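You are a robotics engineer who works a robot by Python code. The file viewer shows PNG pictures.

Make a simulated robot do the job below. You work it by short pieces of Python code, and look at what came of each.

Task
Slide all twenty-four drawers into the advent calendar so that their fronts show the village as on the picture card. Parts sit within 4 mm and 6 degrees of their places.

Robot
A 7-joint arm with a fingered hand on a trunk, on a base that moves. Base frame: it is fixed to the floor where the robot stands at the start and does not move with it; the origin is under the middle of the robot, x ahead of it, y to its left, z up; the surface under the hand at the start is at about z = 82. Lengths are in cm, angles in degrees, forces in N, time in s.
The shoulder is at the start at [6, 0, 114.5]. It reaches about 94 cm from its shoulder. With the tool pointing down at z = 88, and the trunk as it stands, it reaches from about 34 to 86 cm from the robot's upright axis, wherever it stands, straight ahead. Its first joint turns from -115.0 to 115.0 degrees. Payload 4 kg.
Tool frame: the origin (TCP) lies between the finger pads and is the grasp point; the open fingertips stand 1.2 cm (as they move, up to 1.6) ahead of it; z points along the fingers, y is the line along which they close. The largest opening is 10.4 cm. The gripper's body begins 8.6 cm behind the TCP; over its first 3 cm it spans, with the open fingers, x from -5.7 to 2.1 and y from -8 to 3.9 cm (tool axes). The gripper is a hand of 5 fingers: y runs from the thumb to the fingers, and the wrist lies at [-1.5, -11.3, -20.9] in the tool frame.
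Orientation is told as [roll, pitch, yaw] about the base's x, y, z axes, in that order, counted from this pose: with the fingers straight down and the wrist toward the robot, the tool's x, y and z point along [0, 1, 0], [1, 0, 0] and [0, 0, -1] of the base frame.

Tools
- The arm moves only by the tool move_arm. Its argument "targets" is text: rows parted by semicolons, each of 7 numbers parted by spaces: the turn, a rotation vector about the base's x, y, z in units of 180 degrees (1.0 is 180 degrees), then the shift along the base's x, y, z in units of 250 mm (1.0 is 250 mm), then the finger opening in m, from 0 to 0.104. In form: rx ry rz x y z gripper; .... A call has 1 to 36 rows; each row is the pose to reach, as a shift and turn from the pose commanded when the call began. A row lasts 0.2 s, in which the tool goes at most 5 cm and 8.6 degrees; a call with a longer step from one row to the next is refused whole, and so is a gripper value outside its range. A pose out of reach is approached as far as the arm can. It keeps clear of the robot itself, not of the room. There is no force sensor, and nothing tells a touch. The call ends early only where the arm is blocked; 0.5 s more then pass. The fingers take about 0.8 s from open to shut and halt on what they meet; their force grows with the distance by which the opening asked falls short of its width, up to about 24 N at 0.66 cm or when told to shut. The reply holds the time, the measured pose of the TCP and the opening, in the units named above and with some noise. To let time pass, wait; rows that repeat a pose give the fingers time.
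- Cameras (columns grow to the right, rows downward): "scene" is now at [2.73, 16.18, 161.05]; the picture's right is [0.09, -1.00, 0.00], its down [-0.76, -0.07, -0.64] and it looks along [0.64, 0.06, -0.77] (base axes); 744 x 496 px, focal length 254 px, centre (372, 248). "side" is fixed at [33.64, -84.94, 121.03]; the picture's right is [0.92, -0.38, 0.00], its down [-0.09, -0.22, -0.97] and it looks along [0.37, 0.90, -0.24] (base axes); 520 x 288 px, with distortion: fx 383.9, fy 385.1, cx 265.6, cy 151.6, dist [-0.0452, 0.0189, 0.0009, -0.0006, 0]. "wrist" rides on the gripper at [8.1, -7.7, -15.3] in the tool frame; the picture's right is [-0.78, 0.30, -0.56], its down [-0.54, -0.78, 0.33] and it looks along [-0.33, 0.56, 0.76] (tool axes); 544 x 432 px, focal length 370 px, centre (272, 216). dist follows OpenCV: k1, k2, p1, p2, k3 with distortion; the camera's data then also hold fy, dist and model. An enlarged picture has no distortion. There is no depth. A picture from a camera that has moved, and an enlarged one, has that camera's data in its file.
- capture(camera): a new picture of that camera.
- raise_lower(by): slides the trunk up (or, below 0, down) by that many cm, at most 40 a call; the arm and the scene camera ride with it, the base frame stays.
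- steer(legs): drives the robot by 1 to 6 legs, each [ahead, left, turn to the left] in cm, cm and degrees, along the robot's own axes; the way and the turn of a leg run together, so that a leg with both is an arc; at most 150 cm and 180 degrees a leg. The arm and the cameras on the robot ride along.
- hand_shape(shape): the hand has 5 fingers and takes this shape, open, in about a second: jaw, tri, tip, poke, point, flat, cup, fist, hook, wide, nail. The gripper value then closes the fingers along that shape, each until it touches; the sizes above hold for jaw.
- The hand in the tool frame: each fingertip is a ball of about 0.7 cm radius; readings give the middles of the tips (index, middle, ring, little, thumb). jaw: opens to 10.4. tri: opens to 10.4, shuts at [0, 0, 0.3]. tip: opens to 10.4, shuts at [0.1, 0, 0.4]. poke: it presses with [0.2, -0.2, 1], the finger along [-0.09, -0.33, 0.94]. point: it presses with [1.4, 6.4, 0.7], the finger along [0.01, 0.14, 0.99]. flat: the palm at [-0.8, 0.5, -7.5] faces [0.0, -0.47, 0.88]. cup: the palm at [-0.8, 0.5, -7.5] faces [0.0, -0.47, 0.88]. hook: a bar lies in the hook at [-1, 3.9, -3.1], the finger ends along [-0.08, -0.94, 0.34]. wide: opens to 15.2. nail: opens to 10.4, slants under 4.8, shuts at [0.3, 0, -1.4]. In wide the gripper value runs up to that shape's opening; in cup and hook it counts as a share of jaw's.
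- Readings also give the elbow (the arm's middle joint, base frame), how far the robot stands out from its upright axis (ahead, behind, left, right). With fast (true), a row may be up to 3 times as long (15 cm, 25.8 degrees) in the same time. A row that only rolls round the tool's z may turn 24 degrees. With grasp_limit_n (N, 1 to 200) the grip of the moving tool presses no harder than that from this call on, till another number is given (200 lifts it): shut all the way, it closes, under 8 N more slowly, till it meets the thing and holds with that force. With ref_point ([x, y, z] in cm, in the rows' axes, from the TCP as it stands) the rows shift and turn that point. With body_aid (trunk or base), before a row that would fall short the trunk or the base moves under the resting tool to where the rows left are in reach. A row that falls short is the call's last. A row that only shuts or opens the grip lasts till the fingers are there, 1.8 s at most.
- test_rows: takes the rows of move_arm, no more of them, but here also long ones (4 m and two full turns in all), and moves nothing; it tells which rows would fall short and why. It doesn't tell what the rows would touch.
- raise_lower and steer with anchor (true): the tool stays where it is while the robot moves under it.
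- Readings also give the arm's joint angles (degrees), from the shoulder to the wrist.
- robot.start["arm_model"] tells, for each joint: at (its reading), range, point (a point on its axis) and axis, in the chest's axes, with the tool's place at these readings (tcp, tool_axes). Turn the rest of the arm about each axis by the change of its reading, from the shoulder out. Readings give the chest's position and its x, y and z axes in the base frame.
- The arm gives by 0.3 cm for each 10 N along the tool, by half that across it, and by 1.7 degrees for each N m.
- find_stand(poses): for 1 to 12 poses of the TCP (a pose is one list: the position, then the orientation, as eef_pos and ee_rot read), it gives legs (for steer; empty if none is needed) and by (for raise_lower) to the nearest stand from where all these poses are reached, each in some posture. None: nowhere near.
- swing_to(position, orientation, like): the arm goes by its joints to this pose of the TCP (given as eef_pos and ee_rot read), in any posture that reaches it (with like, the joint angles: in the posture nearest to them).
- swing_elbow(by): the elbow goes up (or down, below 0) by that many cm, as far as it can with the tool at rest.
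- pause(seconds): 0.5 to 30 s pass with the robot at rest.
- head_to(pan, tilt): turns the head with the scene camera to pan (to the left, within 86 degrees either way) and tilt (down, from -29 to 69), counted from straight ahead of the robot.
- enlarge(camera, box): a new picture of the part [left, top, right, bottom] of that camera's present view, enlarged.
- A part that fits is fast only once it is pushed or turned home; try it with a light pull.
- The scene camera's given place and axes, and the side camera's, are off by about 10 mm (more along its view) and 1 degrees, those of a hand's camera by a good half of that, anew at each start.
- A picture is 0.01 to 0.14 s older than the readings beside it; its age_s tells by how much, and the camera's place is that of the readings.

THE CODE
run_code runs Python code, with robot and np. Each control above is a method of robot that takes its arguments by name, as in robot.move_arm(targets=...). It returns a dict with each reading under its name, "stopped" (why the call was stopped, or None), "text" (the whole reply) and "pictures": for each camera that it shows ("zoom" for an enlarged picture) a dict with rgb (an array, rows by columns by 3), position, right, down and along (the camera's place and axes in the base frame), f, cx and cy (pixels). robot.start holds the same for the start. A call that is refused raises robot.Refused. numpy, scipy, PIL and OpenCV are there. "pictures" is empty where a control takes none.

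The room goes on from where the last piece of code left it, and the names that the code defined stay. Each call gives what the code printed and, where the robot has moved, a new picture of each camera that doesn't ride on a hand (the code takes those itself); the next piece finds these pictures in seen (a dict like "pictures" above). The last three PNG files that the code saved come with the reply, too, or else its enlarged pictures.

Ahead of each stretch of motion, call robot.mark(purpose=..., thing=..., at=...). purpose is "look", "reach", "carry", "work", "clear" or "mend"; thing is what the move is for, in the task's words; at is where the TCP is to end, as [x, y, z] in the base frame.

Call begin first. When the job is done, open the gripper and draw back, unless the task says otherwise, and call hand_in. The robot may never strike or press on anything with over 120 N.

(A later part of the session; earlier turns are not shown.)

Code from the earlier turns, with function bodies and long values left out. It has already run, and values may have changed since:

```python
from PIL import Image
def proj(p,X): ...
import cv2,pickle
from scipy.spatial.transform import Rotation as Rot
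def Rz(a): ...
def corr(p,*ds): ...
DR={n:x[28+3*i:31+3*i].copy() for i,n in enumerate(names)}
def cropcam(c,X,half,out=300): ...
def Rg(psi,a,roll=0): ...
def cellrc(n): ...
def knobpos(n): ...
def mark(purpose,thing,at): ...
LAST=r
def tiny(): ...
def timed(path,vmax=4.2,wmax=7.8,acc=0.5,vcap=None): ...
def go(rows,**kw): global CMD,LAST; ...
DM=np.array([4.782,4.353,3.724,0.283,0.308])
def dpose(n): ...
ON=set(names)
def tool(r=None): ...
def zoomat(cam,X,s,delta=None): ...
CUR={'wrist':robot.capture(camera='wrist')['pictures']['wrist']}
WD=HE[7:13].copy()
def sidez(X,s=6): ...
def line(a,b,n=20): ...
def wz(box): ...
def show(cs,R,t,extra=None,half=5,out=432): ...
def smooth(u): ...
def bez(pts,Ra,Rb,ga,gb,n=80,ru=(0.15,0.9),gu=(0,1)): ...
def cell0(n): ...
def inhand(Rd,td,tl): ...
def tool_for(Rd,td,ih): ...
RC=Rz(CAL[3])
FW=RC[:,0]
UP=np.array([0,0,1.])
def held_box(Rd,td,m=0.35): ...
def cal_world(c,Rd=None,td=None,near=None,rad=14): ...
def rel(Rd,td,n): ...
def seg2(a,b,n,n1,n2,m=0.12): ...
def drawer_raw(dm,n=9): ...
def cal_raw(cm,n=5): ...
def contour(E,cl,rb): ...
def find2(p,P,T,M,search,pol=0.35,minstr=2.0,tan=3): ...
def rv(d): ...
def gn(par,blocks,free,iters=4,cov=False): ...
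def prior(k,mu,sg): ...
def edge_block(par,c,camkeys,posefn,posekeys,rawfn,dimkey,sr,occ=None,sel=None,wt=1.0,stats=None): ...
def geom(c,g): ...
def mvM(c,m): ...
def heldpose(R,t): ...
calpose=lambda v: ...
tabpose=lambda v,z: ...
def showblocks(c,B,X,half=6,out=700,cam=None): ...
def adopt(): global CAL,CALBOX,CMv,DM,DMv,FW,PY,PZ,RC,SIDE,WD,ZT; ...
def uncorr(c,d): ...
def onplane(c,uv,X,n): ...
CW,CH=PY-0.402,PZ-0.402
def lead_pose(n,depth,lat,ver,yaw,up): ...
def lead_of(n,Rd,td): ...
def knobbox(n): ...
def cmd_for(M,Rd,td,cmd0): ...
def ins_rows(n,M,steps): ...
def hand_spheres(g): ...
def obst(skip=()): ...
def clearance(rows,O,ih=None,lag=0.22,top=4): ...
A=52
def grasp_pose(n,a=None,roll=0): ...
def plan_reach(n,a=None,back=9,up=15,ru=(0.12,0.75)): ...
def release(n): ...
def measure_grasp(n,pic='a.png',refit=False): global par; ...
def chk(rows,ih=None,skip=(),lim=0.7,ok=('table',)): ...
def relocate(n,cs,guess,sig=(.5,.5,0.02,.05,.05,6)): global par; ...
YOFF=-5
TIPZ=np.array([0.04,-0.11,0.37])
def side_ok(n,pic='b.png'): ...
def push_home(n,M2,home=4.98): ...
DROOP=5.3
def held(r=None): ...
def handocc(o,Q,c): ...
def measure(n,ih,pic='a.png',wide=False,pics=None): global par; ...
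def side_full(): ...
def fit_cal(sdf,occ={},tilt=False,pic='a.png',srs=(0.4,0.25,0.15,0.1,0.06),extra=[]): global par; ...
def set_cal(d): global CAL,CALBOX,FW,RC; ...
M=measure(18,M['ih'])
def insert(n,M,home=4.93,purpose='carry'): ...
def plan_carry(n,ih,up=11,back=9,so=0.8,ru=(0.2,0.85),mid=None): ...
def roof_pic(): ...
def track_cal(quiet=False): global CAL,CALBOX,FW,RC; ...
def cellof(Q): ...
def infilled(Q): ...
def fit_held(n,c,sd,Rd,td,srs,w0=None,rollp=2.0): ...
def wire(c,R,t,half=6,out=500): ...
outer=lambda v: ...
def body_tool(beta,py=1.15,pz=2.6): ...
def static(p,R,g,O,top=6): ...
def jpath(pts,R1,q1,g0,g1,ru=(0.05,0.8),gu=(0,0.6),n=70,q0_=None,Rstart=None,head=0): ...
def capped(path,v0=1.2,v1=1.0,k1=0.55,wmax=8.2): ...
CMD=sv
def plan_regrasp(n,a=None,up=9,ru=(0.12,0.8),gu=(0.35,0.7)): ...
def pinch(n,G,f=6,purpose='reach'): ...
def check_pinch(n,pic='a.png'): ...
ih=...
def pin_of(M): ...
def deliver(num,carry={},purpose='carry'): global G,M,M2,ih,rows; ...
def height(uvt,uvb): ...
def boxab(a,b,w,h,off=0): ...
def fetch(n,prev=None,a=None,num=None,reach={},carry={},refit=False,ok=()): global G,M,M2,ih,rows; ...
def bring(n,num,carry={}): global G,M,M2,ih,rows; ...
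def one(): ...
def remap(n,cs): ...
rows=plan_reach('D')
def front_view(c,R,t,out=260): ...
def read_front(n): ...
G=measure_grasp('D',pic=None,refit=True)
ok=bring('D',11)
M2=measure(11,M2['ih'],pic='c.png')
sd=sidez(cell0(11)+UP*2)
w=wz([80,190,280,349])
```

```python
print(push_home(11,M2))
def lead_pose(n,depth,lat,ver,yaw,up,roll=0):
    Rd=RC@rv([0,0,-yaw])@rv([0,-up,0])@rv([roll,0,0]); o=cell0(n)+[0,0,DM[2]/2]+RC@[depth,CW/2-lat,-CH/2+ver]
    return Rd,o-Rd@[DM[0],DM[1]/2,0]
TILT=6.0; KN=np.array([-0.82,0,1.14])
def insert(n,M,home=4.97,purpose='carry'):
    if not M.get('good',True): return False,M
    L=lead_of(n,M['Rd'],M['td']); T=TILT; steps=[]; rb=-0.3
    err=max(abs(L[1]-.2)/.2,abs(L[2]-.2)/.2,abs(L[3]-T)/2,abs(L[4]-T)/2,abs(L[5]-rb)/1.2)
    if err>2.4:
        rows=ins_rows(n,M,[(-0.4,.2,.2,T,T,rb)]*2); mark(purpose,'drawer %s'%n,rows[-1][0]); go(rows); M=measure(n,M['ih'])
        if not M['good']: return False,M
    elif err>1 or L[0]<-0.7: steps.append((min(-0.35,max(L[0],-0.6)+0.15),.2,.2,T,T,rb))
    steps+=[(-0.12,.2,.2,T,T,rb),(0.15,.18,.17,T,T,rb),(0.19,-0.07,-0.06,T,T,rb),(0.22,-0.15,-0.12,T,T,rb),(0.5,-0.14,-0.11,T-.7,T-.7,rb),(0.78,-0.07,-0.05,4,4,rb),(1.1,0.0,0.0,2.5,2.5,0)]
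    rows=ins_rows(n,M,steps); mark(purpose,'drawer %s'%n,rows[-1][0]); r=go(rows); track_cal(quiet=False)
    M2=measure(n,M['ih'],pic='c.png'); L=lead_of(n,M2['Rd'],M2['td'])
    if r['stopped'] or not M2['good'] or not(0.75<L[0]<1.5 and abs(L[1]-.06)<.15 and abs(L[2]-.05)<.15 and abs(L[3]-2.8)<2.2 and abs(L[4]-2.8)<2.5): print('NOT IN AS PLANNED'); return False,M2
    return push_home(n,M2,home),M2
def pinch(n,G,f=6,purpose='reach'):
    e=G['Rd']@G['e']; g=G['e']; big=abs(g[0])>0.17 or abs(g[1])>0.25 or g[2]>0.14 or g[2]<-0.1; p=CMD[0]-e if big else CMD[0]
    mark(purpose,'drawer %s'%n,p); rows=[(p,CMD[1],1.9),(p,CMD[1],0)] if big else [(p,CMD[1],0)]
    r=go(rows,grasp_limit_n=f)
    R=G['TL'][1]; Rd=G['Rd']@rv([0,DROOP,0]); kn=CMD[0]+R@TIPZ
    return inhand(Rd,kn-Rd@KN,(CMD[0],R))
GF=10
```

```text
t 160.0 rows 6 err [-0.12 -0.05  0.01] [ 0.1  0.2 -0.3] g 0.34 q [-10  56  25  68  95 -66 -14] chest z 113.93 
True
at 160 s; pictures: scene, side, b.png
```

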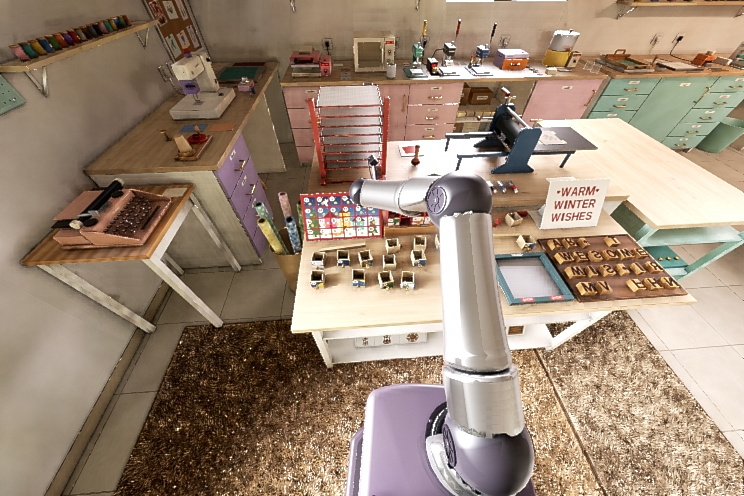

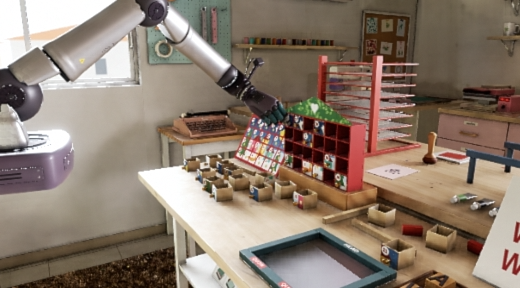

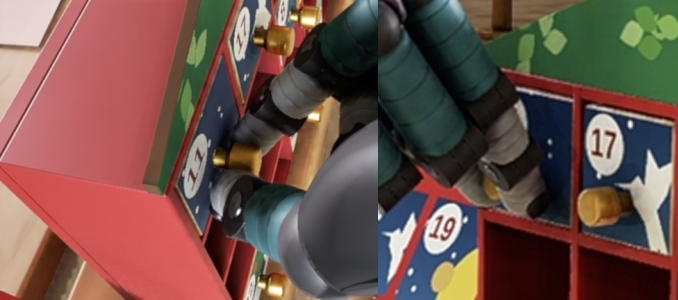

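```python
e=(tool()[0]-CMD[0])@FW; print(e)
if e>-0.35:
    ok=fetch('16',11,refit=True); print(ok)
    if ok: one()
```

```text
-0.12613441322692526
  clear [('d16', 0.04, 'r12.s12'), ('cal', 0.28, '~r0.s12'), ('table', 0.39, 'r12.s0'), ('k16', 0.49, 'r12.s12'), ('K17', 0.86, '~r0.s3')] 
t 161.4 rows 1 err [-0.07 -0.06  0.03] [ 0.1  0.1 -0.3] g 2.64 q [-10  56  25  68  95 -66 -14] chest z 113.93 
t 164.6 rows 14 err [-0.06  0.12  0.03] [ 0.1  0.1 -0.1] g 2.35 q [-15  59  21 111  89 -68  38] chest z 113.93 
pinch-knob [-0.08  0.03  0.08] inl 46/50 dmap [ 0.04  0.01 -0.49] w [ 0.02  0.12  0.11 -0.    0.06  0.03] tool-cmd [-0.04  0.05  0.08]
  calendar [-0.02 -0.04  0.    0.04] 6 0.015
t 166.2 rows 1 err [-0.04  0.11  0.04] [ 0.1  0.1 -0.1] g 0.74 q [-15  59  21 111  89 -68  38] chest z 113.93 
  pinched: moved [-0.03 -0.    0.01  0.03 -0.1   0.29] pinch in drawer [-0.87 -0.02  1.22]
  clear [('table', -0.57, '~r0.s102'), ('cal', 1.15, 'r11.s103')] 
t 170.0 rows 13 err [ 0.17 -0.11 -0.05] [ 0.1  0.1 -0.2] g 0.64 q [  8  56  10  86  73 -42  16] chest z 113.91 
lead [-0.53  0.37  0.67  6.17  7.2   5.36] inl [(32, 32), (52, 52), (37, 39), (47, 49), (8, 10)] w [-0.01 -0.1   0.14] tool-cmd [ 0.17 -0.21 -0.08] 
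  pinch in drawer [-1.02 -0.03  1.08] tips [0.33, 0.79, 0.39] [0.33, -1.27, 0.22]
t 170.7 rows 2 err [ 0.06 -0.07  0.01] [ 0.3  0.  -0.4] g 0.65 q [  5  58   9  85  74 -48  14] chest z 113.91 
lead [-0.47  0.14  0.28  5.92  6.1  -0.09] inl [(36, 36), (50, 51), (37, 39), (48, 49), (10, 13)] w [-0.08 -0.02  0.13] tool-cmd [ 0.08 -0.17  0.  ] 
t 172.6 rows 7 err [-0.11 -0.2  -0.07] [ 0.3 -0.1 -0.4] g 0.56 q [  6  58  10  81  77 -44   4] chest z 113.97 
  calendar [0.32 0.03 0.   1.08] 6 0.022
lead [ 0.02 -0.37 -0.01 -1.51  4.11 -1.58] inl [(34, 34), (46, 47), (25, 25), (35, 38), (8, 11)] w [-0.02  0.05  0.09] tool-cmd [-0.13 -0.25 -0.01] 
NOT IN AS PLANNED
  pinch in drawer [-0.83  0.06  1.2 ]
False
at 173 s; pictures: scene, side, a.png, c.png
```

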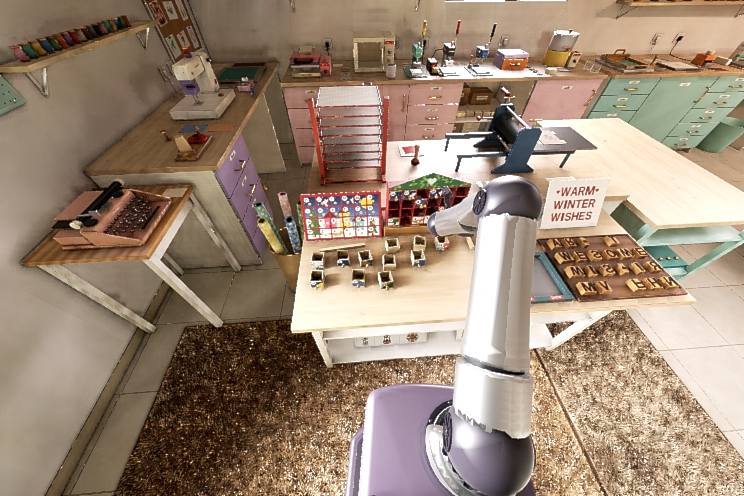

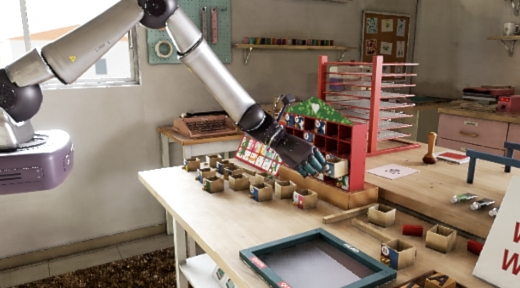

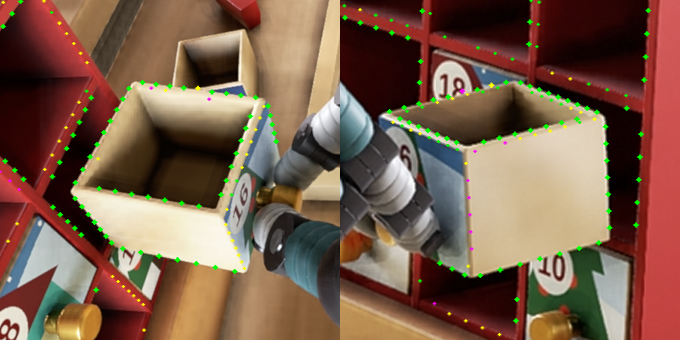

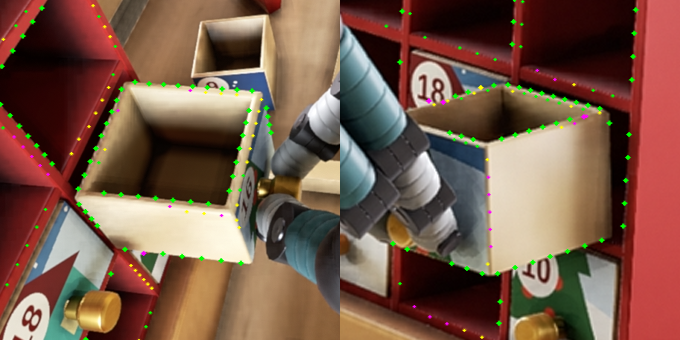

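```python
TY,TU=8.0,8.5
def tilts(n): return (TY,TU) if cellrc(n)[0]>0 else (TY,7.3)
def plan_carry(n,ih,up=11,back=9,so=0.7,ru=(0.2,0.85),mid=None):
    p1,R1=tool_for(*lead_pose(n,-so,0.25,0.25,*tilts(n)),ih); p0=CMD[0]
    pts=[p0,p0+UP*up*0.6,p0+UP*up]+([mid] if mid is not None else [])+[p1-FW*back+UP*2,p1]
    path=bez(pts,CMD[1],R1,0,0,ru=ru); P=np.array([q[0] for q in path])
    rows=timed(path,acc=0.35,vcap=np.minimum(0.8+0.5*np.linalg.norm(P-p1,axis=1),1.3+0.8*np.linalg.norm(P-p0,axis=1))); return rows+[rows[-1]]
def pin_of(M):
    f=np.array(LAST['fingertips'])[[0,4]].mean(0); return ((M['TL'][0]+M['TL'][1]@f-M['td'])@M['Rd']).round(2)
def insert(n,M,home=4.97,purpose='carry'):
    if not M.get('good',True): return False,M
    L=lead_of(n,M['Rd'],M['td']); Y,U=tilts(n); steps=[]; rb=-0.2
    err=max(abs(L[1]-.25)/.2,abs(L[2]-.25)/.2,abs(L[3]-Y)/2,abs(L[4]-U)/2,abs(L[5]-rb)/1.2)
    if err>3.5:
        rows=ins_rows(n,M,[(-0.4,.25,.25,Y,U,rb)]*2); mark(purpose,'drawer %s'%n,rows[-1][0]); go(rows); M=measure(n,M['ih'])
        if not M['good']: return False,M
    elif err>1.3 or L[0]<-0.75: steps.append((min(-0.3,max(L[0],-0.6)+0.2),.25,.25,Y,U,rb))
    d=0.33 if U>8 else 0.29
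    steps+=[(-0.02,.25,.24,Y,U,rb),(d,.22,.2,Y,U,rb),(d+.01,0.02,0.02,Y,U,rb),(d+.02,-0.14,-0.12,Y-.3,U-.3,rb),(0.44,-0.14,-0.12,5.6,6,rb),(0.62,-0.09,-0.07,3.8,4,rb),(1.05,0.0,0.0,2.4,2.4,0)]
    rows=ins_rows(n,M,steps); mark(purpose,'drawer %s'%n,rows[-1][0]); r=go(rows); track_cal(quiet=False)
    M2=measure(n,M['ih'],pic='c.png'); L=lead_of(n,M2['Rd'],M2['td'])
    if r['stopped'] or not M2['good'] or not(0.7<L[0]<1.45 and abs(L[1]-.06)<.15 and abs(L[2]-.05)<.15 and abs(L[3]-2.8)<2.2 and abs(L[4]-2.8)<2.5): print('NOT IN AS PLANNED'); return False,M2
    return push_home(n,M2,home),M2
p,R=tool_for(*lead_pose(16,-0.7,0.25,0.25,TY-3,TU),M2['ih']); p,R=tool_for(*lead_pose(16,-0.6,0.25,0.25,TY,TU),(M['ih'][0],M2['ih'][1]))
rows=[(CMD[0]-FW*0.5,CMD[1],0)]+line((CMD[0]-FW*0.9,CMD[1],0),(p,R,0),3)[1:]; rows+=[rows[-1]]; print((p-CMD[0])@RC)
mark('mend','drawer 16',p); r=go(rows); track_cal(); print(r['fingertips'][0],r['fingertips'][4])
M=measure(16,(Rot.from_matrix([M['ih'][0],M2['ih'][0]]).mean().as_matrix(),M2['ih'][1])); print(pin_of(M))
```

```text
[-1.191  0.081 -0.306]
t 173.7 rows 4 err [-0.12  0.04 -0.03] [ 0.3  0.  -0. ] g 0.56 q [  5  59   9  84  72 -48  18] chest z 113.92 
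  calendar [0.   0.02 0.   0.05] 6 0.029
[0.09, 0.76, 0.35] [0.24, -1.24, 0.24]
lead [-0.35  0.8   0.21 14.04  6.94  3.28] inl [(34, 34), (50, 50), (47, 47), (46, 50), (10, 13)] w [ 0.01 -0.01  0.12] tool-cmd [-0.01  0.01 -0.04] 
[-0.98  0.11  1.29]
at 174 s; pictures: scene, side, a.png
```

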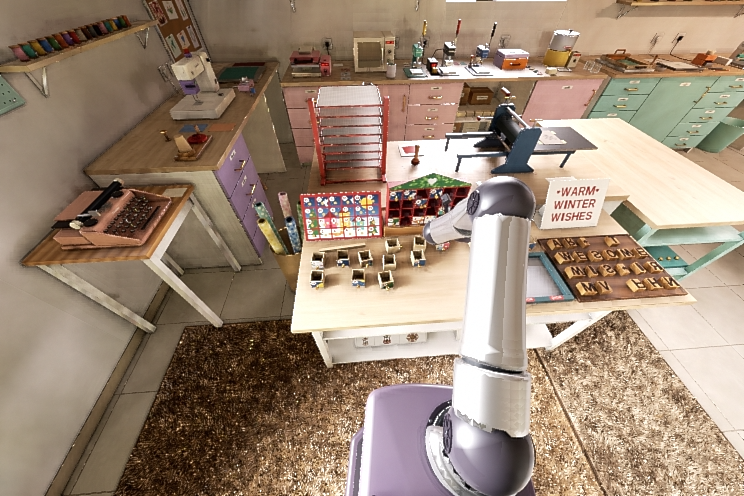

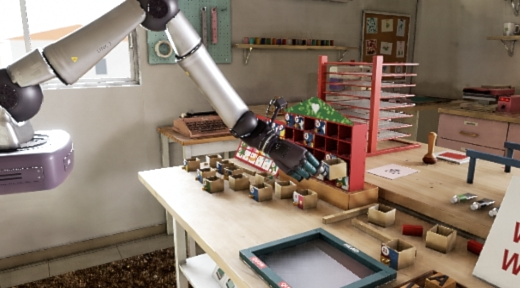

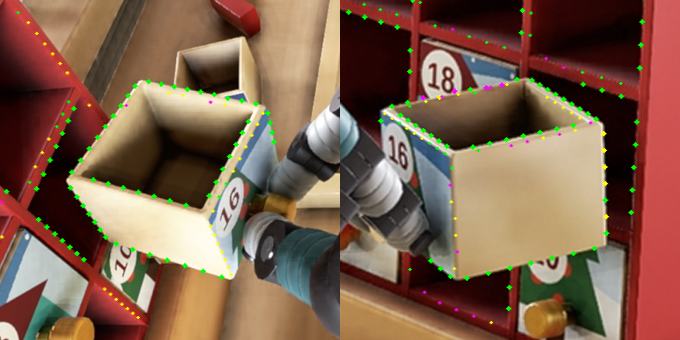

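```python
L=lead_of(16,M['Rd'],M['td'])
rows=ins_rows(16,M,[(-0.42,.4,.25,10,8,0.8),(-0.42,.25,.25,TY,TU,-.2),(-0.42,.25,.25,TY,TU,-.2)]); mark('mend','drawer 16',rows[-1][0]); go(rows); M=measure(16,M['ih'])
ok,M2=insert(16,M,purpose='mend'); print(ok)
if ok: one()
```

```text
t 174.8 rows 3 err [ 0.01 -0.03  0.01] [ 0.4  0.4 -0. ] g 0.58 q [  5  59   7  87  62 -47  23] chest z 113.92 
lead [-0.51  0.03  0.01  4.95  7.67 -2.57] inl [(33, 33), (49, 49), (41, 42), (43, 47), (10, 15)] w [ 0.02 -0.03  0.11] tool-cmd [ 0.03 -0.03 -0.05] 
t 176.8 rows 8 err [-0.06  0.05  0.1 ] [-0.1  0.  -0.1] g 0.57 q [  7  58   8  82  69 -40  10] chest z 113.92 
  calendar [0.   0.02 0.   0.04] 6 0.029
lead [ 0.97  0.03  0.07  3.12  1.15 -0.02] inl [(43, 43), (30, 30), (20, 20), (21, 24), (8, 14)] w [-0.07 -0.15  0.03] tool-cmd [-0.01 -0.01  0.12] 
t 178.3 rows 6 err [-0.16  0.02  0.13] [ 0.   0.4 -0.3] g 0.56 q [  7  62   9  72  75 -36  -1] chest z 113.92 
True
at 178 s; pictures: scene, side, d.png
```

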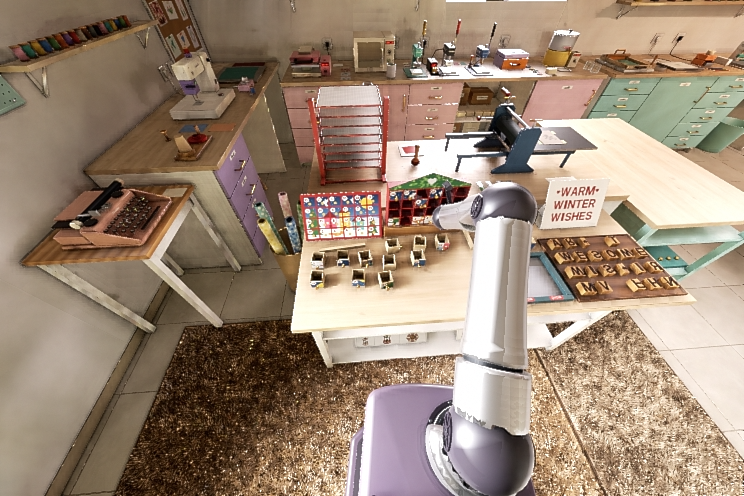

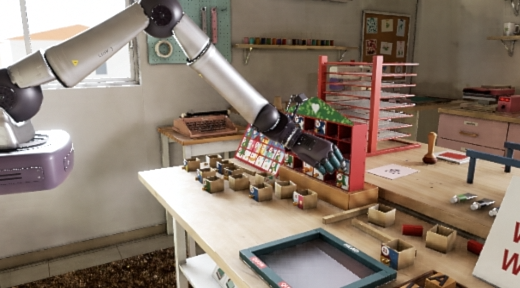

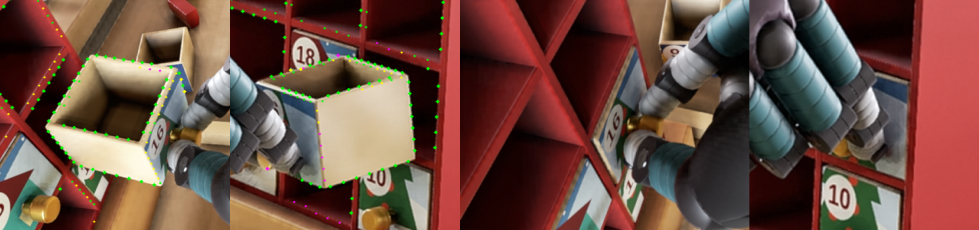

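```python
ok=fetch('13',16,refit=True); print(ok)
if ok: one()
```

```text
clear [('d13', 0.04, 'r14.s12'), ('cal', 0.15, '~r0.s0'), ('k13', 0.32, '~r15.s12'), ('table', 0.39, 'r14.s0'), ('K18', 1.11, '~r0.s15')] 
t 179.7 rows 1 err [-0.13  0.03  0.04] [ 0.1  0.2 -0.2] g 2.21 q [  7  62   9  72  75 -36  -1] chest z 113.92 
t 183.2 rows 16 err [ 0.04 -0.07 -0.06] [-0.1 -0.1 -0.5] g 2.21 q [-21  59  21 114  79 -66  37] chest z 113.95 
pinch-knob [-0.06  0.   -0.1 ] inl 47/50 dmap [ 0.05  0.05 -0.93] w [ 0.02 -0.01  0.09  0.06  0.06  0.04] tool-cmd [-0.02  0.05 -0.1 ]
  calendar [0.   0.02 0.   0.04] 6 0.028
t 184.7 rows 1 err [ 0.03 -0.07 -0.05] [ 0.2  0.1 -0.5] g 0.41 q [-21  59  21 114  79 -66  37] chest z 113.95 
  pinched: moved [ 0.06  0.02  0.06 -0.19  0.48  1.95] pinch in drawer [-0.92  0.03  0.98]
  clear [('table', -0.4, '~r0.s102'), ('cal', 1.07, 'r9.s102')] 
t 187.2 rows 11 err [ 0.05  0.08 -0.05] [ 0.2 -0.  -0.2] g 0.2 q [-16  61  18  81  88 -66  21] chest z 113.95 
lead [-0.56  0.19  0.49  7.74 10.    1.76] inl [(73, 73), (52, 52), (64, 64), (45, 53), (27, 29)] w [-0.09  0.05  0.03] tool-cmd [ 0.06 -0.   -0.07] 
  pinch in drawer [-0.84  0.07  1.01] tips [0.3, 0.8, 0.47] [0.18, -1.2, 0.35]
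t 189.2 rows 8 err [ 0.   -0.06  0.13] [ 0.2  0.1 -0.1] g 0.2 q [-13  61  20  77  91 -64   5] chest z 113.95 
  calendar [0.   0.02 0.   0.04] 6 0.028
lead [1.1  0.05 0.11 3.57 1.81 1.  ] inl [(53, 53), (32, 32), (70, 70), (23, 29), (24, 27)] w [ 0.   -0.01 -0.  ] tool-cmd [0.06 0.04 0.04] 
t 191.2 rows 6 err [ 0.   -0.04  0.2 ] [ 0.2  0.2 -0.2] g 0.2 q [-12  64  20  68  91 -62  -5] chest z 113.95 
  pinch in drawer [-0.86  0.06  0.98]
True
at 191 s; pictures: scene, side, d.png
```

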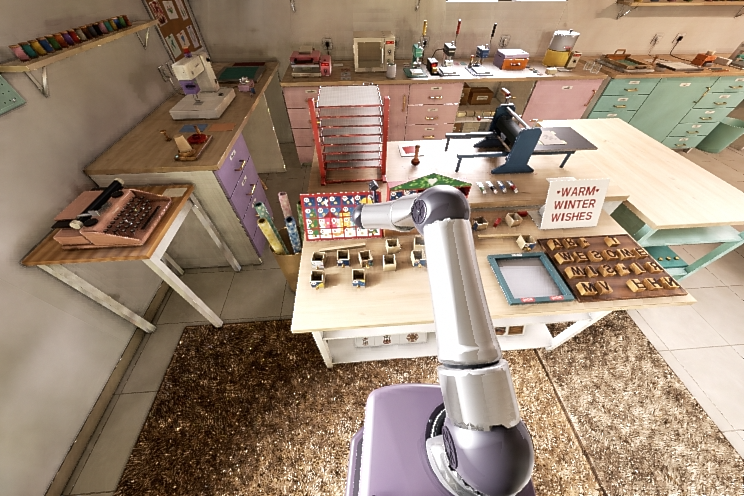

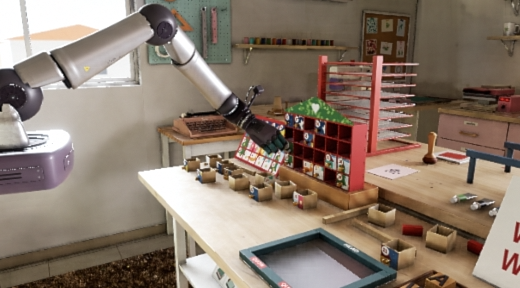

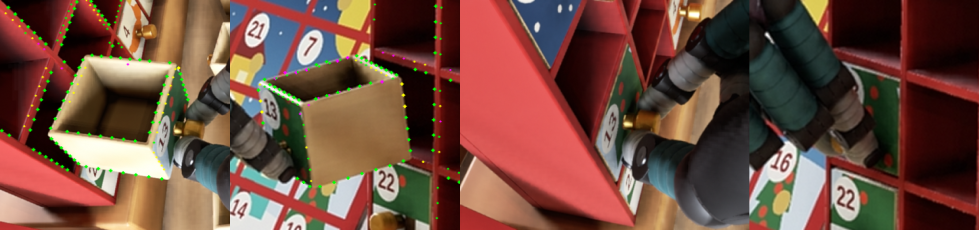

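```python
ok=fetch('7',13,refit=True); print(ok)
if ok: one()
```

```text
clear [('d7', 0.04, 'r11.s12'), ('cal', 0.25, '~r0.s12'), ('table', 0.39, 'r11.s0'), ('k7', 0.39, '~r12.s12')] 
t 192.6 rows 1 err [-0.06 -0.14 -0.03] [ 0.3  0.1 -0.2] g 2.72 q [-12  64  20  68  91 -61  -5] chest z 114.0 
t 195.8 rows 13 err [ 0.03  0.06 -0.03] [-0.1  0.2 -0.3] g 2.32 q [-32  65  26  93  98 -76  29] chest z 114.01 
pinch-knob [-0.06 -0.03 -0.05] inl 49/49 dmap [ 0.07  0.08 -1.3 ] w [-0.02 -0.01  0.03  0.12  0.02 -0.03] tool-cmd [ 0.02  0.07 -0.05]
  calendar [0.   0.02 0.   0.04] 6 0.028
t 197.0 rows 1 err [ 0.02  0.05 -0.04] [-0.1  0.2 -0.3] g 0.8 q [-32  65  26  93  98 -76  29] chest z 114.01 
  pinched: moved [ 0.05 -0.08  0.08 -0.74  0.87  2.33] pinch in drawer [-0.88  0.09  0.95]
  clear [('table', -0.41, '~r0.s102'), ('cal', 1.07, 'r14.s102')] 
t 200.9 rows 16 err [-0.03 -0.05  0.08] [ 0.3  0.2 -0.3] g 0.46 q [  3  52  12  88  79 -48  17] chest z 113.98 
lead [-0.58  0.6   0.48 10.77  8.24  6.15] inl [(71, 71), (51, 51), (61, 63), (50, 51), (5, 10)] w [-0.   -0.05  0.14] tool-cmd [ 0.04 -0.12 -0.  ] 
  pinch in drawer [-0.89  0.05  0.98] tips [0.17, 0.82, 0.4] [0.06, -0.96, 0.37]
ODD POSE
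False
at 201 s; pictures: scene, side, c.png, a.png
```

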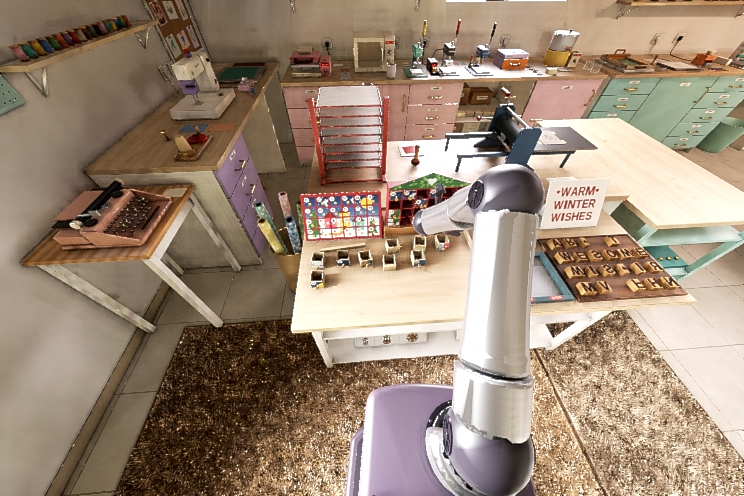

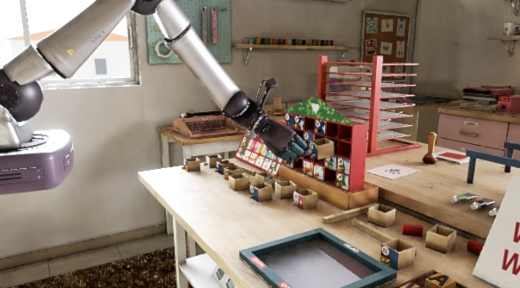

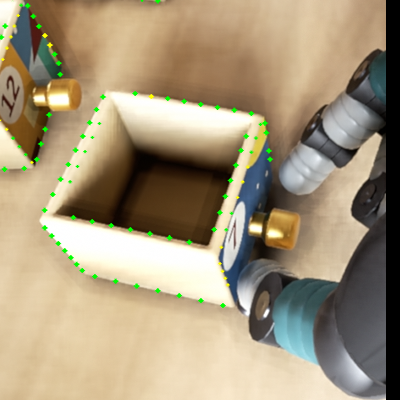

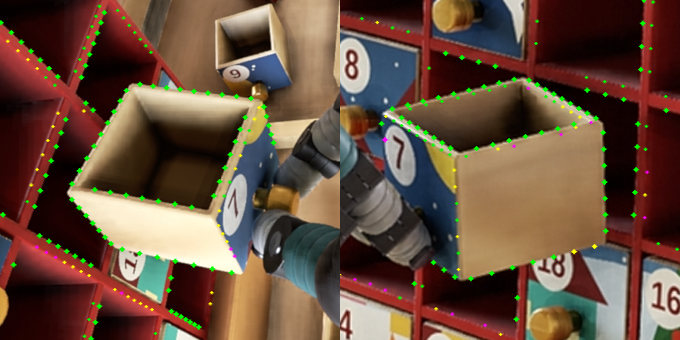

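```python
ok,M2=insert(7,M); print(ok,pin_of(M2))
if ok: one()
KN=np.array([-0.82,0,1.2])
def pinch(n,G,f=6,purpose='reach'):
    e=G['Rd']@G['e']; g=G['e']; big=abs(g[0])>0.17 or abs(g[1])>0.25 or g[2]>0.09 or g[2]<-0.11; p=CMD[0]-e if big else CMD[0]
    mark(purpose,'drawer %s'%n,p); rows=[(p,CMD[1],1.9),(p,CMD[1],0)] if big else [(p,CMD[1],0)]
    r=go(rows,grasp_limit_n=f)
    R=G['TL'][1]; Rd=G['Rd']@rv([0,DROOP,0]); kn=CMD[0]+R@TIPZ
    return inhand(Rd,kn-Rd@KN,(CMD[0],R))
def bring(n,num,carry={}):
    global G,M,M2,ih,rows
    track_cal()
    ih=pinch(num,G)
    if not held(): print('NOT HELD'); return False
    pin,Rd,td,TL=check_pinch(n,pic=None)
    if pin[0]<-1.12 or pin[2]>1.32 or pin[2]<0.85: print('PINCH OFF'); return False
    Rd=Rd@rv([0.5,DROOP-0.5,-0.5]); kn=TL[0]+TL[1]@TIPZ; ih=inhand(Rd,kn-Rd@pin,TL)
    ON.discard(n); return deliver(num,carry)
def deliver(num,carry={},purpose='carry'):
    global G,M,M2,ih,rows
    rows=plan_carry(num,ih,**carry)
    if not chk(rows,ih,ok=('table','plinth')): print('PATH?'); return False
    mark(purpose,'drawer %s'%num,rows[-1][0]); r=go(rows,grasp_limit_n=GF)
    if r['stopped'] or not held(): print('NOT HELD'); return False
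    M=measure(num,ih,wide=True); L=lead_of(num,M['Rd'],M['td']); print('  pinch in drawer',pin_of(M),'tips',r['fingertips'][0],r['fingertips'][4])
    if abs(L[0]+.7)>.55 or abs(L[1]-.2)>.8 or abs(L[2]-.2)>.9 or abs(L[5])>8: print('ODD POSE'); return False
    ok,M2=insert(num,M,purpose=purpose); return ok
```

```text
t 201.5 rows 2 err [-0.09  0.06 -0.03] [ 0.6  0.1 -0.3] g 0.46 q [  0  53  10  88  75 -51  18] chest z 113.98 
lead [-0.44  0.18  0.31  8.23  8.64  0.38] inl [(76, 76), (51, 51), (61, 62), (47, 48), (5, 11)] w [-0.11  0.07  0.08] tool-cmd [-0.02 -0.05  0.01] 
t 203.5 rows 7 err [-0.03  0.07 -0.02] [-0.   0.2 -0.1] g 0.39 q [  3  53  11  84  78 -45   4] chest z 113.98 
  calendar [0.   0.02 0.   0.04] 6 0.029
lead [1.11 0.02 0.03 2.58 2.62 0.13] inl [(60, 60), (31, 31), (45, 45), (24, 24), (13, 17)] w [-0.11 -0.05  0.13] tool-cmd [ 0.08 -0.02 -0.01] 
t 205.1 rows 6 err [-0.12 -0.01  0.05] [ 0.2  0.4 -0.2] g 0.39 q [  4  57  13  74  85 -43 -10] chest z 113.98 
True [-0.92  0.    0.94]
at 205 s; pictures: scene, side, d.png
```

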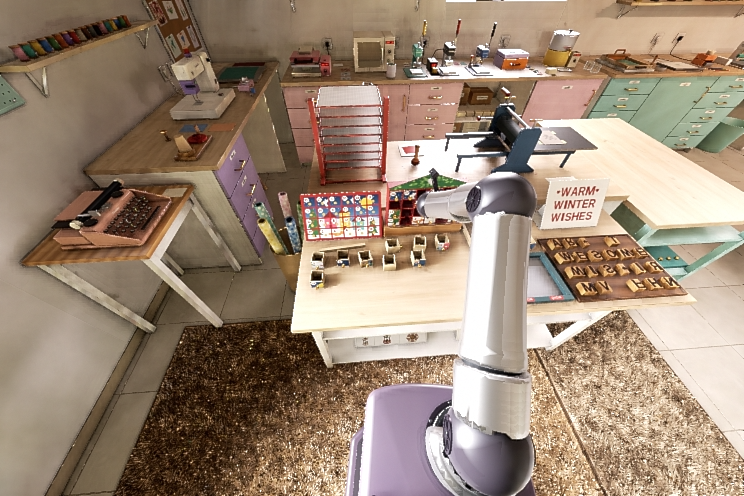

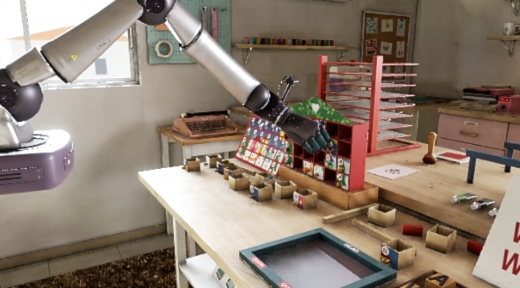

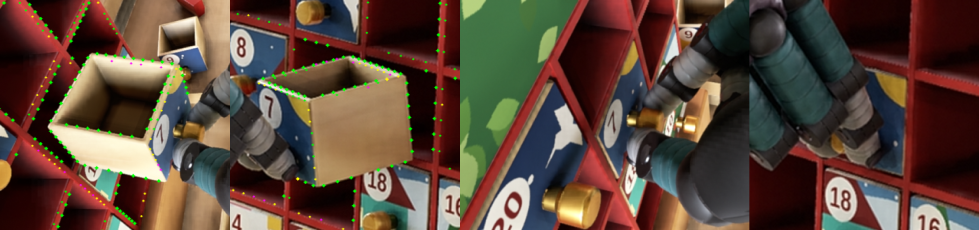

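```python
ok=fetch('19',7,refit=True); print(ok)
if ok: one()
```

```text
clear [('d19', 0.04, 'r17.s12'), ('cal', 0.19, '~r0.s12'), ('k19', 0.28, '~r18.s12'), ('table', 0.45, 'r17.s0')] 
t 206.5 rows 1 err [-0.05 -0.07  0.06] [ 0.2  0.4 -0.2] g 2.5 q [  4  57  12  74  85 -43 -10] chest z 113.98 
t 210.8 rows 19 err [ 0.01 -0.05 -0.06] [-0.   0.2 -0.3] g 2.49 q [-46  75  28  67 107 -87  19] chest z 113.94 
pinch-knob [-0.05 -0.03 -0.04] inl 48/51 dmap [ 0.07  0.06 -1.09] w [-0.07  0.04 -0.   -0.03 -0.03 -0.07] tool-cmd [ 0.02  0.04 -0.03]
  calendar [0.   0.02 0.   0.04] 6 0.028
t 212.4 rows 1 err [ 0.01 -0.08 -0.08] [ 0.1  0.2 -0.3] g 0.57 q [-46  75  28  67 107 -87  19] chest z 113.94 
  pinched: moved [ 0.01 -0.12  0.01 -0.34 -0.14  0.45] pinch in drawer [-0.92  0.02  1.16]
  clear [('table', -0.36, '~r0.s96'), ('cal', 1.07, 'r17.s102'), ('roof0', 1.37, 'r17.s94'), ('roof1', 1.37, 'r17.s94'), ('roof2', 1.37, 'r17.s94')] 
t 216.4 rows 19 err [ 0.06 -0.06  0.05] [ 0.3  0.1 -0.4] g 0.75 q [  2  47  11  88  85 -48   8] chest z 114.06 
lead [-0.67  0.44  0.01  8.05  6.62 -4.  ] inl [(42, 42), (52, 52), (52, 52), (46, 49), (17, 19)] w [-0.04 -0.01  0.02] tool-cmd [ 0.07 -0.14 -0.  ] 
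  pinch in drawer [-0.9   0.07  1.16] tips [0.11, 0.76, 0.42] [0.12, -1.19, 0.18]
t 218.4 rows 8 err [-0.06 -0.02 -0.12] [-0.   0.3 -0.1] g 0.75 q [  6  47  14  84  90 -41  -6] chest z 114.06 
  calendar [0.   0.01 0.   0.01] 4 0.025
lead [1.11 0.06 0.07 3.93 3.59 0.59] inl [(28, 28), (31, 31), (37, 37), (23, 24), (15, 16)] w [0.   0.03 0.13] tool-cmd [ 0.04 -0.05 -0.09] 
t 220.0 rows 6 err [-0.04 -0.03 -0.01] [ 0.2  0.1 -0.3] g 0.75 q [  8  52  18  72  98 -41 -23] chest z 114.06 
True
at 220 s; pictures: scene, side, d.png
```

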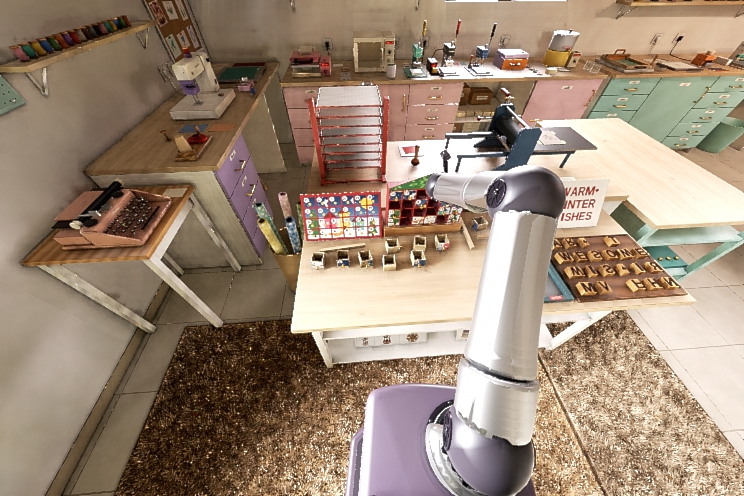

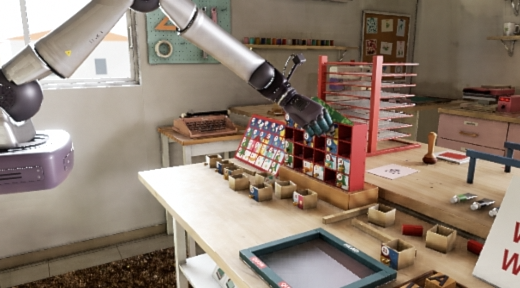

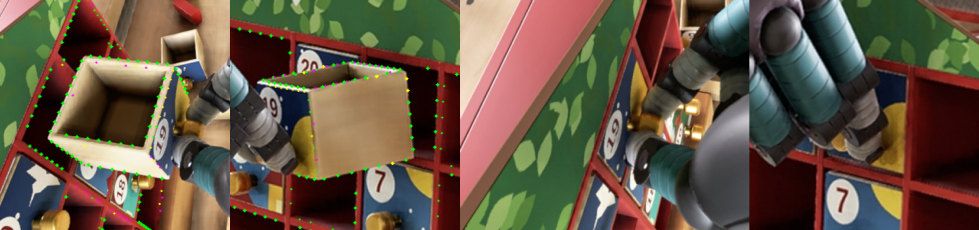

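```python
ok=fetch('2',19,refit=True); print(ok)
if ok: one()
```

```text
clear [('d2', 0.04, 'r17.s12'), ('cal', 0.15, '~r0.s12'), ('k2', 0.29, '~r18.s12'), ('table', 0.45, 'r17.s0'), ('K20', 1.21, '~r2.s12')] 
t 221.4 rows 1 err [-0.05 -0.08  0.18] [ 0.3  0.1 -0.3] g 2.6 q [  8  52  18  72  98 -41 -23] chest z 114.06 
t 225.5 rows 19 err [-0.21  0.04 -0.12] [ 0.2  0.1 -0.4] g 2.4 q [-47  85  25  40 108 -90   4] chest z 114.17 
pinch-knob [-0.09  0.16 -0.12] inl 52/52 dmap [-0.05  0.   -0.15] w [-0.07 -0.04  0.07  0.1   0.01 -0.04] tool-cmd [-0.14  0.16 -0.12]
  calendar [0.   0.02 0.   0.04] 6 0.028
t 227.3 rows 2 err [-0.32  0.08 -0.1 ] [ 0.2  0.1 -0.3] g 0.78 q [-46  84  25  42 108 -90   5] chest z 114.17 
  pinched: moved [-0.02 -0.18  0.    0.12 -0.17  0.24] pinch in drawer [-0.88  0.04  1.21]
  clear [('table', -0.31, '~r0.s96'), ('plinth', 0.65, 'r13.s102'), ('cal', 1.07, 'r13.s102'), ('d23', 1.11, 'r13.s55')] 
t 230.6 rows 15 err [-0.15  0.04  0.22] [ 0.4  0.2 -0.4] g 0.55 q [-16  64  10  80  89 -59  21] chest z 114.05 
lead [-0.79  0.23  0.14  7.52  5.2   0.16] inl [(65, 65), (51, 51), (45, 45), (44, 52), (22, 31)] w [-0.18 -0.02  0.18] tool-cmd [-0.09 -0.05  0.17] 
  pinch in drawer [-0.97  0.02  1.28] tips [-0.02, 0.91, 0.39] [0.02, -1.08, 0.28]
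t 232.7 rows 8 err [-0.02  0.07 -0.  ] [ 0.4  0.4 -0.1] g 0.55 q [-14  64  10  78  87 -54  14] chest z 114.05 
  calendar [0.   0.02 0.   0.04] 6 0.028
lead [1.14 0.05 0.06 2.85 3.89 0.45] inl [(55, 55), (29, 30), (44, 44), (24, 27), (32, 35)] w [-0.01 -0.09  0.06] tool-cmd [-0.03 -0.06  0.04] 
t 234.1 rows 6 err [-0.1  -0.15  0.03] [ 0.2  0.  -0.1] g 0.56 q [-12  67  12  68  91 -53  -1] chest z 114.05 
True
at 234 s; pictures: scene, side, d.png
```

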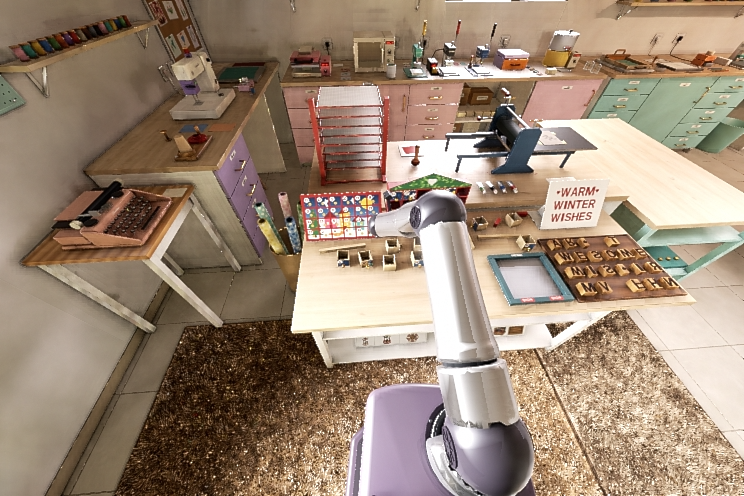

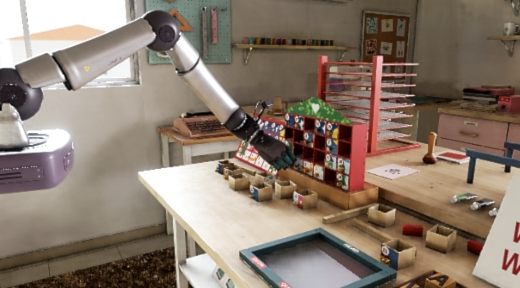

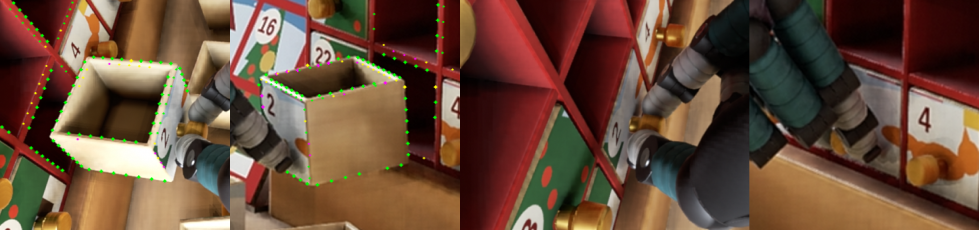

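```python
ok=fetch('1',2,refit=True); print(ok)
if ok: one()
```

```text
clear [('cal', -0.0, '~r0.s12'), ('d1', 0.04, 'r12.s12'), ('k1', 0.34, '~r13.s12'), ('table', 0.45, 'r12.s0'), ('plinth', 0.98, '~r0.s0'), ('K22', 1.03, '~r0.s15'), ('K4', 1.13, '~r0.s2')] 
t 235.5 rows 1 err [-0.14 -0.22  0.12] [ 0.2  0.  -0.1] g 2.48 q [-12  67  12  68  91 -53   0] chest z 114.05 
t 238.6 rows 14 err [-0.12  0.13 -0.08] [ 0.2  0.1 -0.3] g 2.08 q [-37  72  20  70 103 -75  12] chest z 114.05 
pinch-knob [-0.09  0.04 -0.1 ] inl 51/51 dmap [ 0.03  0.06 -0.71] w [-0.05  0.01 -0.05  0.06  0.02 -0.08] tool-cmd [-0.07  0.1  -0.1 ]
  calendar [0.   0.02 0.   0.04] 6 0.028
t 240.0 rows 1 err [-0.11  0.11 -0.05] [ 0.3  0.1 -0.3] g 0.55 q [-37  72  20  70 103 -75  12] chest z 114.05 
  pinched: moved [ 0.05 -0.13  0.09 -0.11  1.1   1.79] pinch in drawer [-0.87  0.12  0.99]
  clear [('table', -0.34, '~r0.s96'), ('cal', 1.07, 'r13.s102'), ('roof0', 1.37, 'r13.s94'), ('roof1', 1.37, 'r13.s94'), ('roof2', 1.37, 'r13.s94')] 
t 243.2 rows 15 err [ 0.02 -0.    0.01] [ 0.1  0.4 -0.3] g 0.55 q [-10  48  11  87  91 -58  11] chest z 114.04 
lead [-0.57  0.52  0.53 10.91  8.72  2.94] inl [(54, 54), (50, 50), (26, 26), (45, 51), (31, 39)] w [-0.03  0.03  0.07] tool-cmd [ 0.04 -0.01  0.05] 
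  pinch in drawer [-0.91  0.04  0.93] tips [0.02, 0.9, 0.38] [0.12, -1.0, 0.34]
t 245.2 rows 8 err [-0.12  0.07  0.12] [ 0.2  0.1 -0.2] g 0.55 q [ -7  48  12  85  91 -52  -2] chest z 114.04 
  calendar [0.   0.02 0.   0.04] 6 0.029
lead [0.95 0.02 0.02 3.25 2.83 0.23] inl [(37, 37), (30, 31), (27, 27), (23, 27), (33, 42)] w [-0.02  0.02  0.14] tool-cmd [-0.06  0.05  0.01] 
t 247.1 rows 6 err [-0.16  0.09  0.12] [ 0.3  0.1 -0.4] g 0.55 q [ -6  52  13  74  96 -51 -14] chest z 114.06 
True
at 247 s; pictures: scene, side, d.png
```

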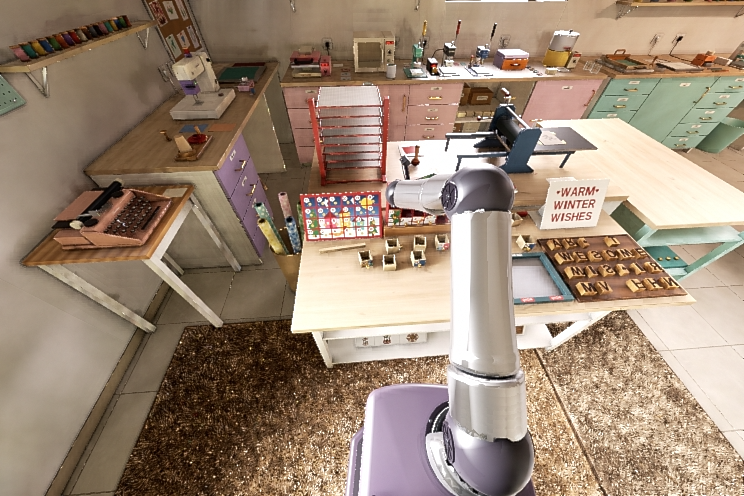

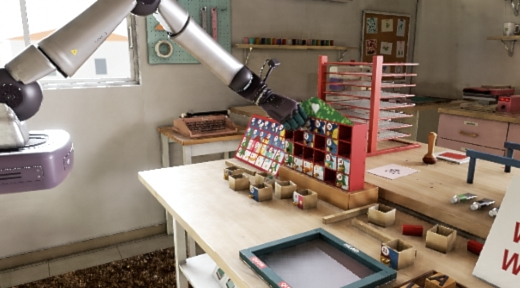

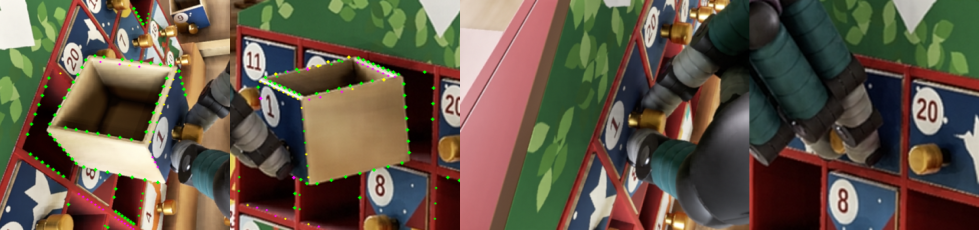

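```python
ZB=0.06
def grasp_pose(n,a=None,roll=0):
    R=Rz(DR[n][2])@rv([roll,0,0])@Rg(YOFF,a or A); return knobpos(n)-R@TIPZ+UP*ZB,R
ok=fetch('12',1,refit=True); print(ok)
if ok: one()
```

```text
clear [('d12', 0.04, 'r12.s12'), ('cal', 0.05, '~r0.s12'), ('k12', 0.4, '~r13.s12'), ('table', 0.51, 'r12.s0'), ('dB', 0.9, 'r12.s7'), ('K20', 0.9, '~r0.s3'), ('K17', 0.95, '~r0.s15')] 
t 248.7 rows 1 err [-0.1  -0.05  0.15] [ 0.3  0.1 -0.4] g 2.47 q [ -6  52  13  74  96 -50 -14] chest z 114.06 
t 251.6 rows 14 err [-0.08  0.05  0.17] [ 0.1  0.  -0.4] g 2.44 q [-27  63  16  92  88 -61  19] chest z 114.13 
pinch-knob [-0.09 -0.05  0.15] inl 47/48 dmap [ 0.04  0.07 -0.71] w [-0.04 -0.01  0.08  0.07  0.04 -0.  ] tool-cmd [-0.04  0.    0.09]
  calendar [-0.   -0.    0.   -0.01] 6 0.027
t 253.4 rows 2 err [-0.15 -0.    0.15] [ 0.1  0.  -0.4] g 0.6 q [-28  63  16  92  88 -61  19] chest z 114.13 
  pinched: moved [ 0.01 -0.1   0.01 -0.13 -0.11  2.51] pinch in drawer [-0.93  0.09  1.19]
  clear [('table', -0.51, '~r0.s96'), ('cal', 1.07, 'r11.s102'), ('dB', 1.09, '~r0.s31')] 
t 256.2 rows 13 err [-0.13  0.18  0.03] [0.1 0.1 0. ] g 0.58 q [ -8  58   6  85  84 -52  20] chest z 114.09 
lead [-0.65  0.14  0.2   8.89  8.25  1.28] inl [(41, 41), (49, 50), (57, 57), (47, 51), (30, 42)] w [-0.12 -0.01  0.04] tool-cmd [-0.    0.17 -0.02] 
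  pinch in drawer [-0.96  0.12  1.27] tips [0.08, 0.86, 0.38] [0.01, -1.15, 0.27]
t 258.1 rows 7 err [-0.13 -0.05  0.14] [ 0.1  0.2 -0.3] g 0.58 q [ -5  57   7  82  86 -47   6] chest z 114.09 
  calendar [ 0.  0.  0. -0.] 6 0.029
lead [0.98 0.07 0.02 1.4  1.6  0.18] inl [(23, 23), (27, 28), (41, 41), (25, 26), (33, 49)] w [ 0.06 -0.04  0.  ] tool-cmd [ 0.03 -0.01  0.05] 
t 259.6 rows 6 err [-0.11 -0.11  0.02] [ 0.3  0.3 -0.3] g 0.67 q [ -4  62   9  71  91 -47  -5] chest z 114.09 
True
at 260 s; pictures: scene, side, d.png
```

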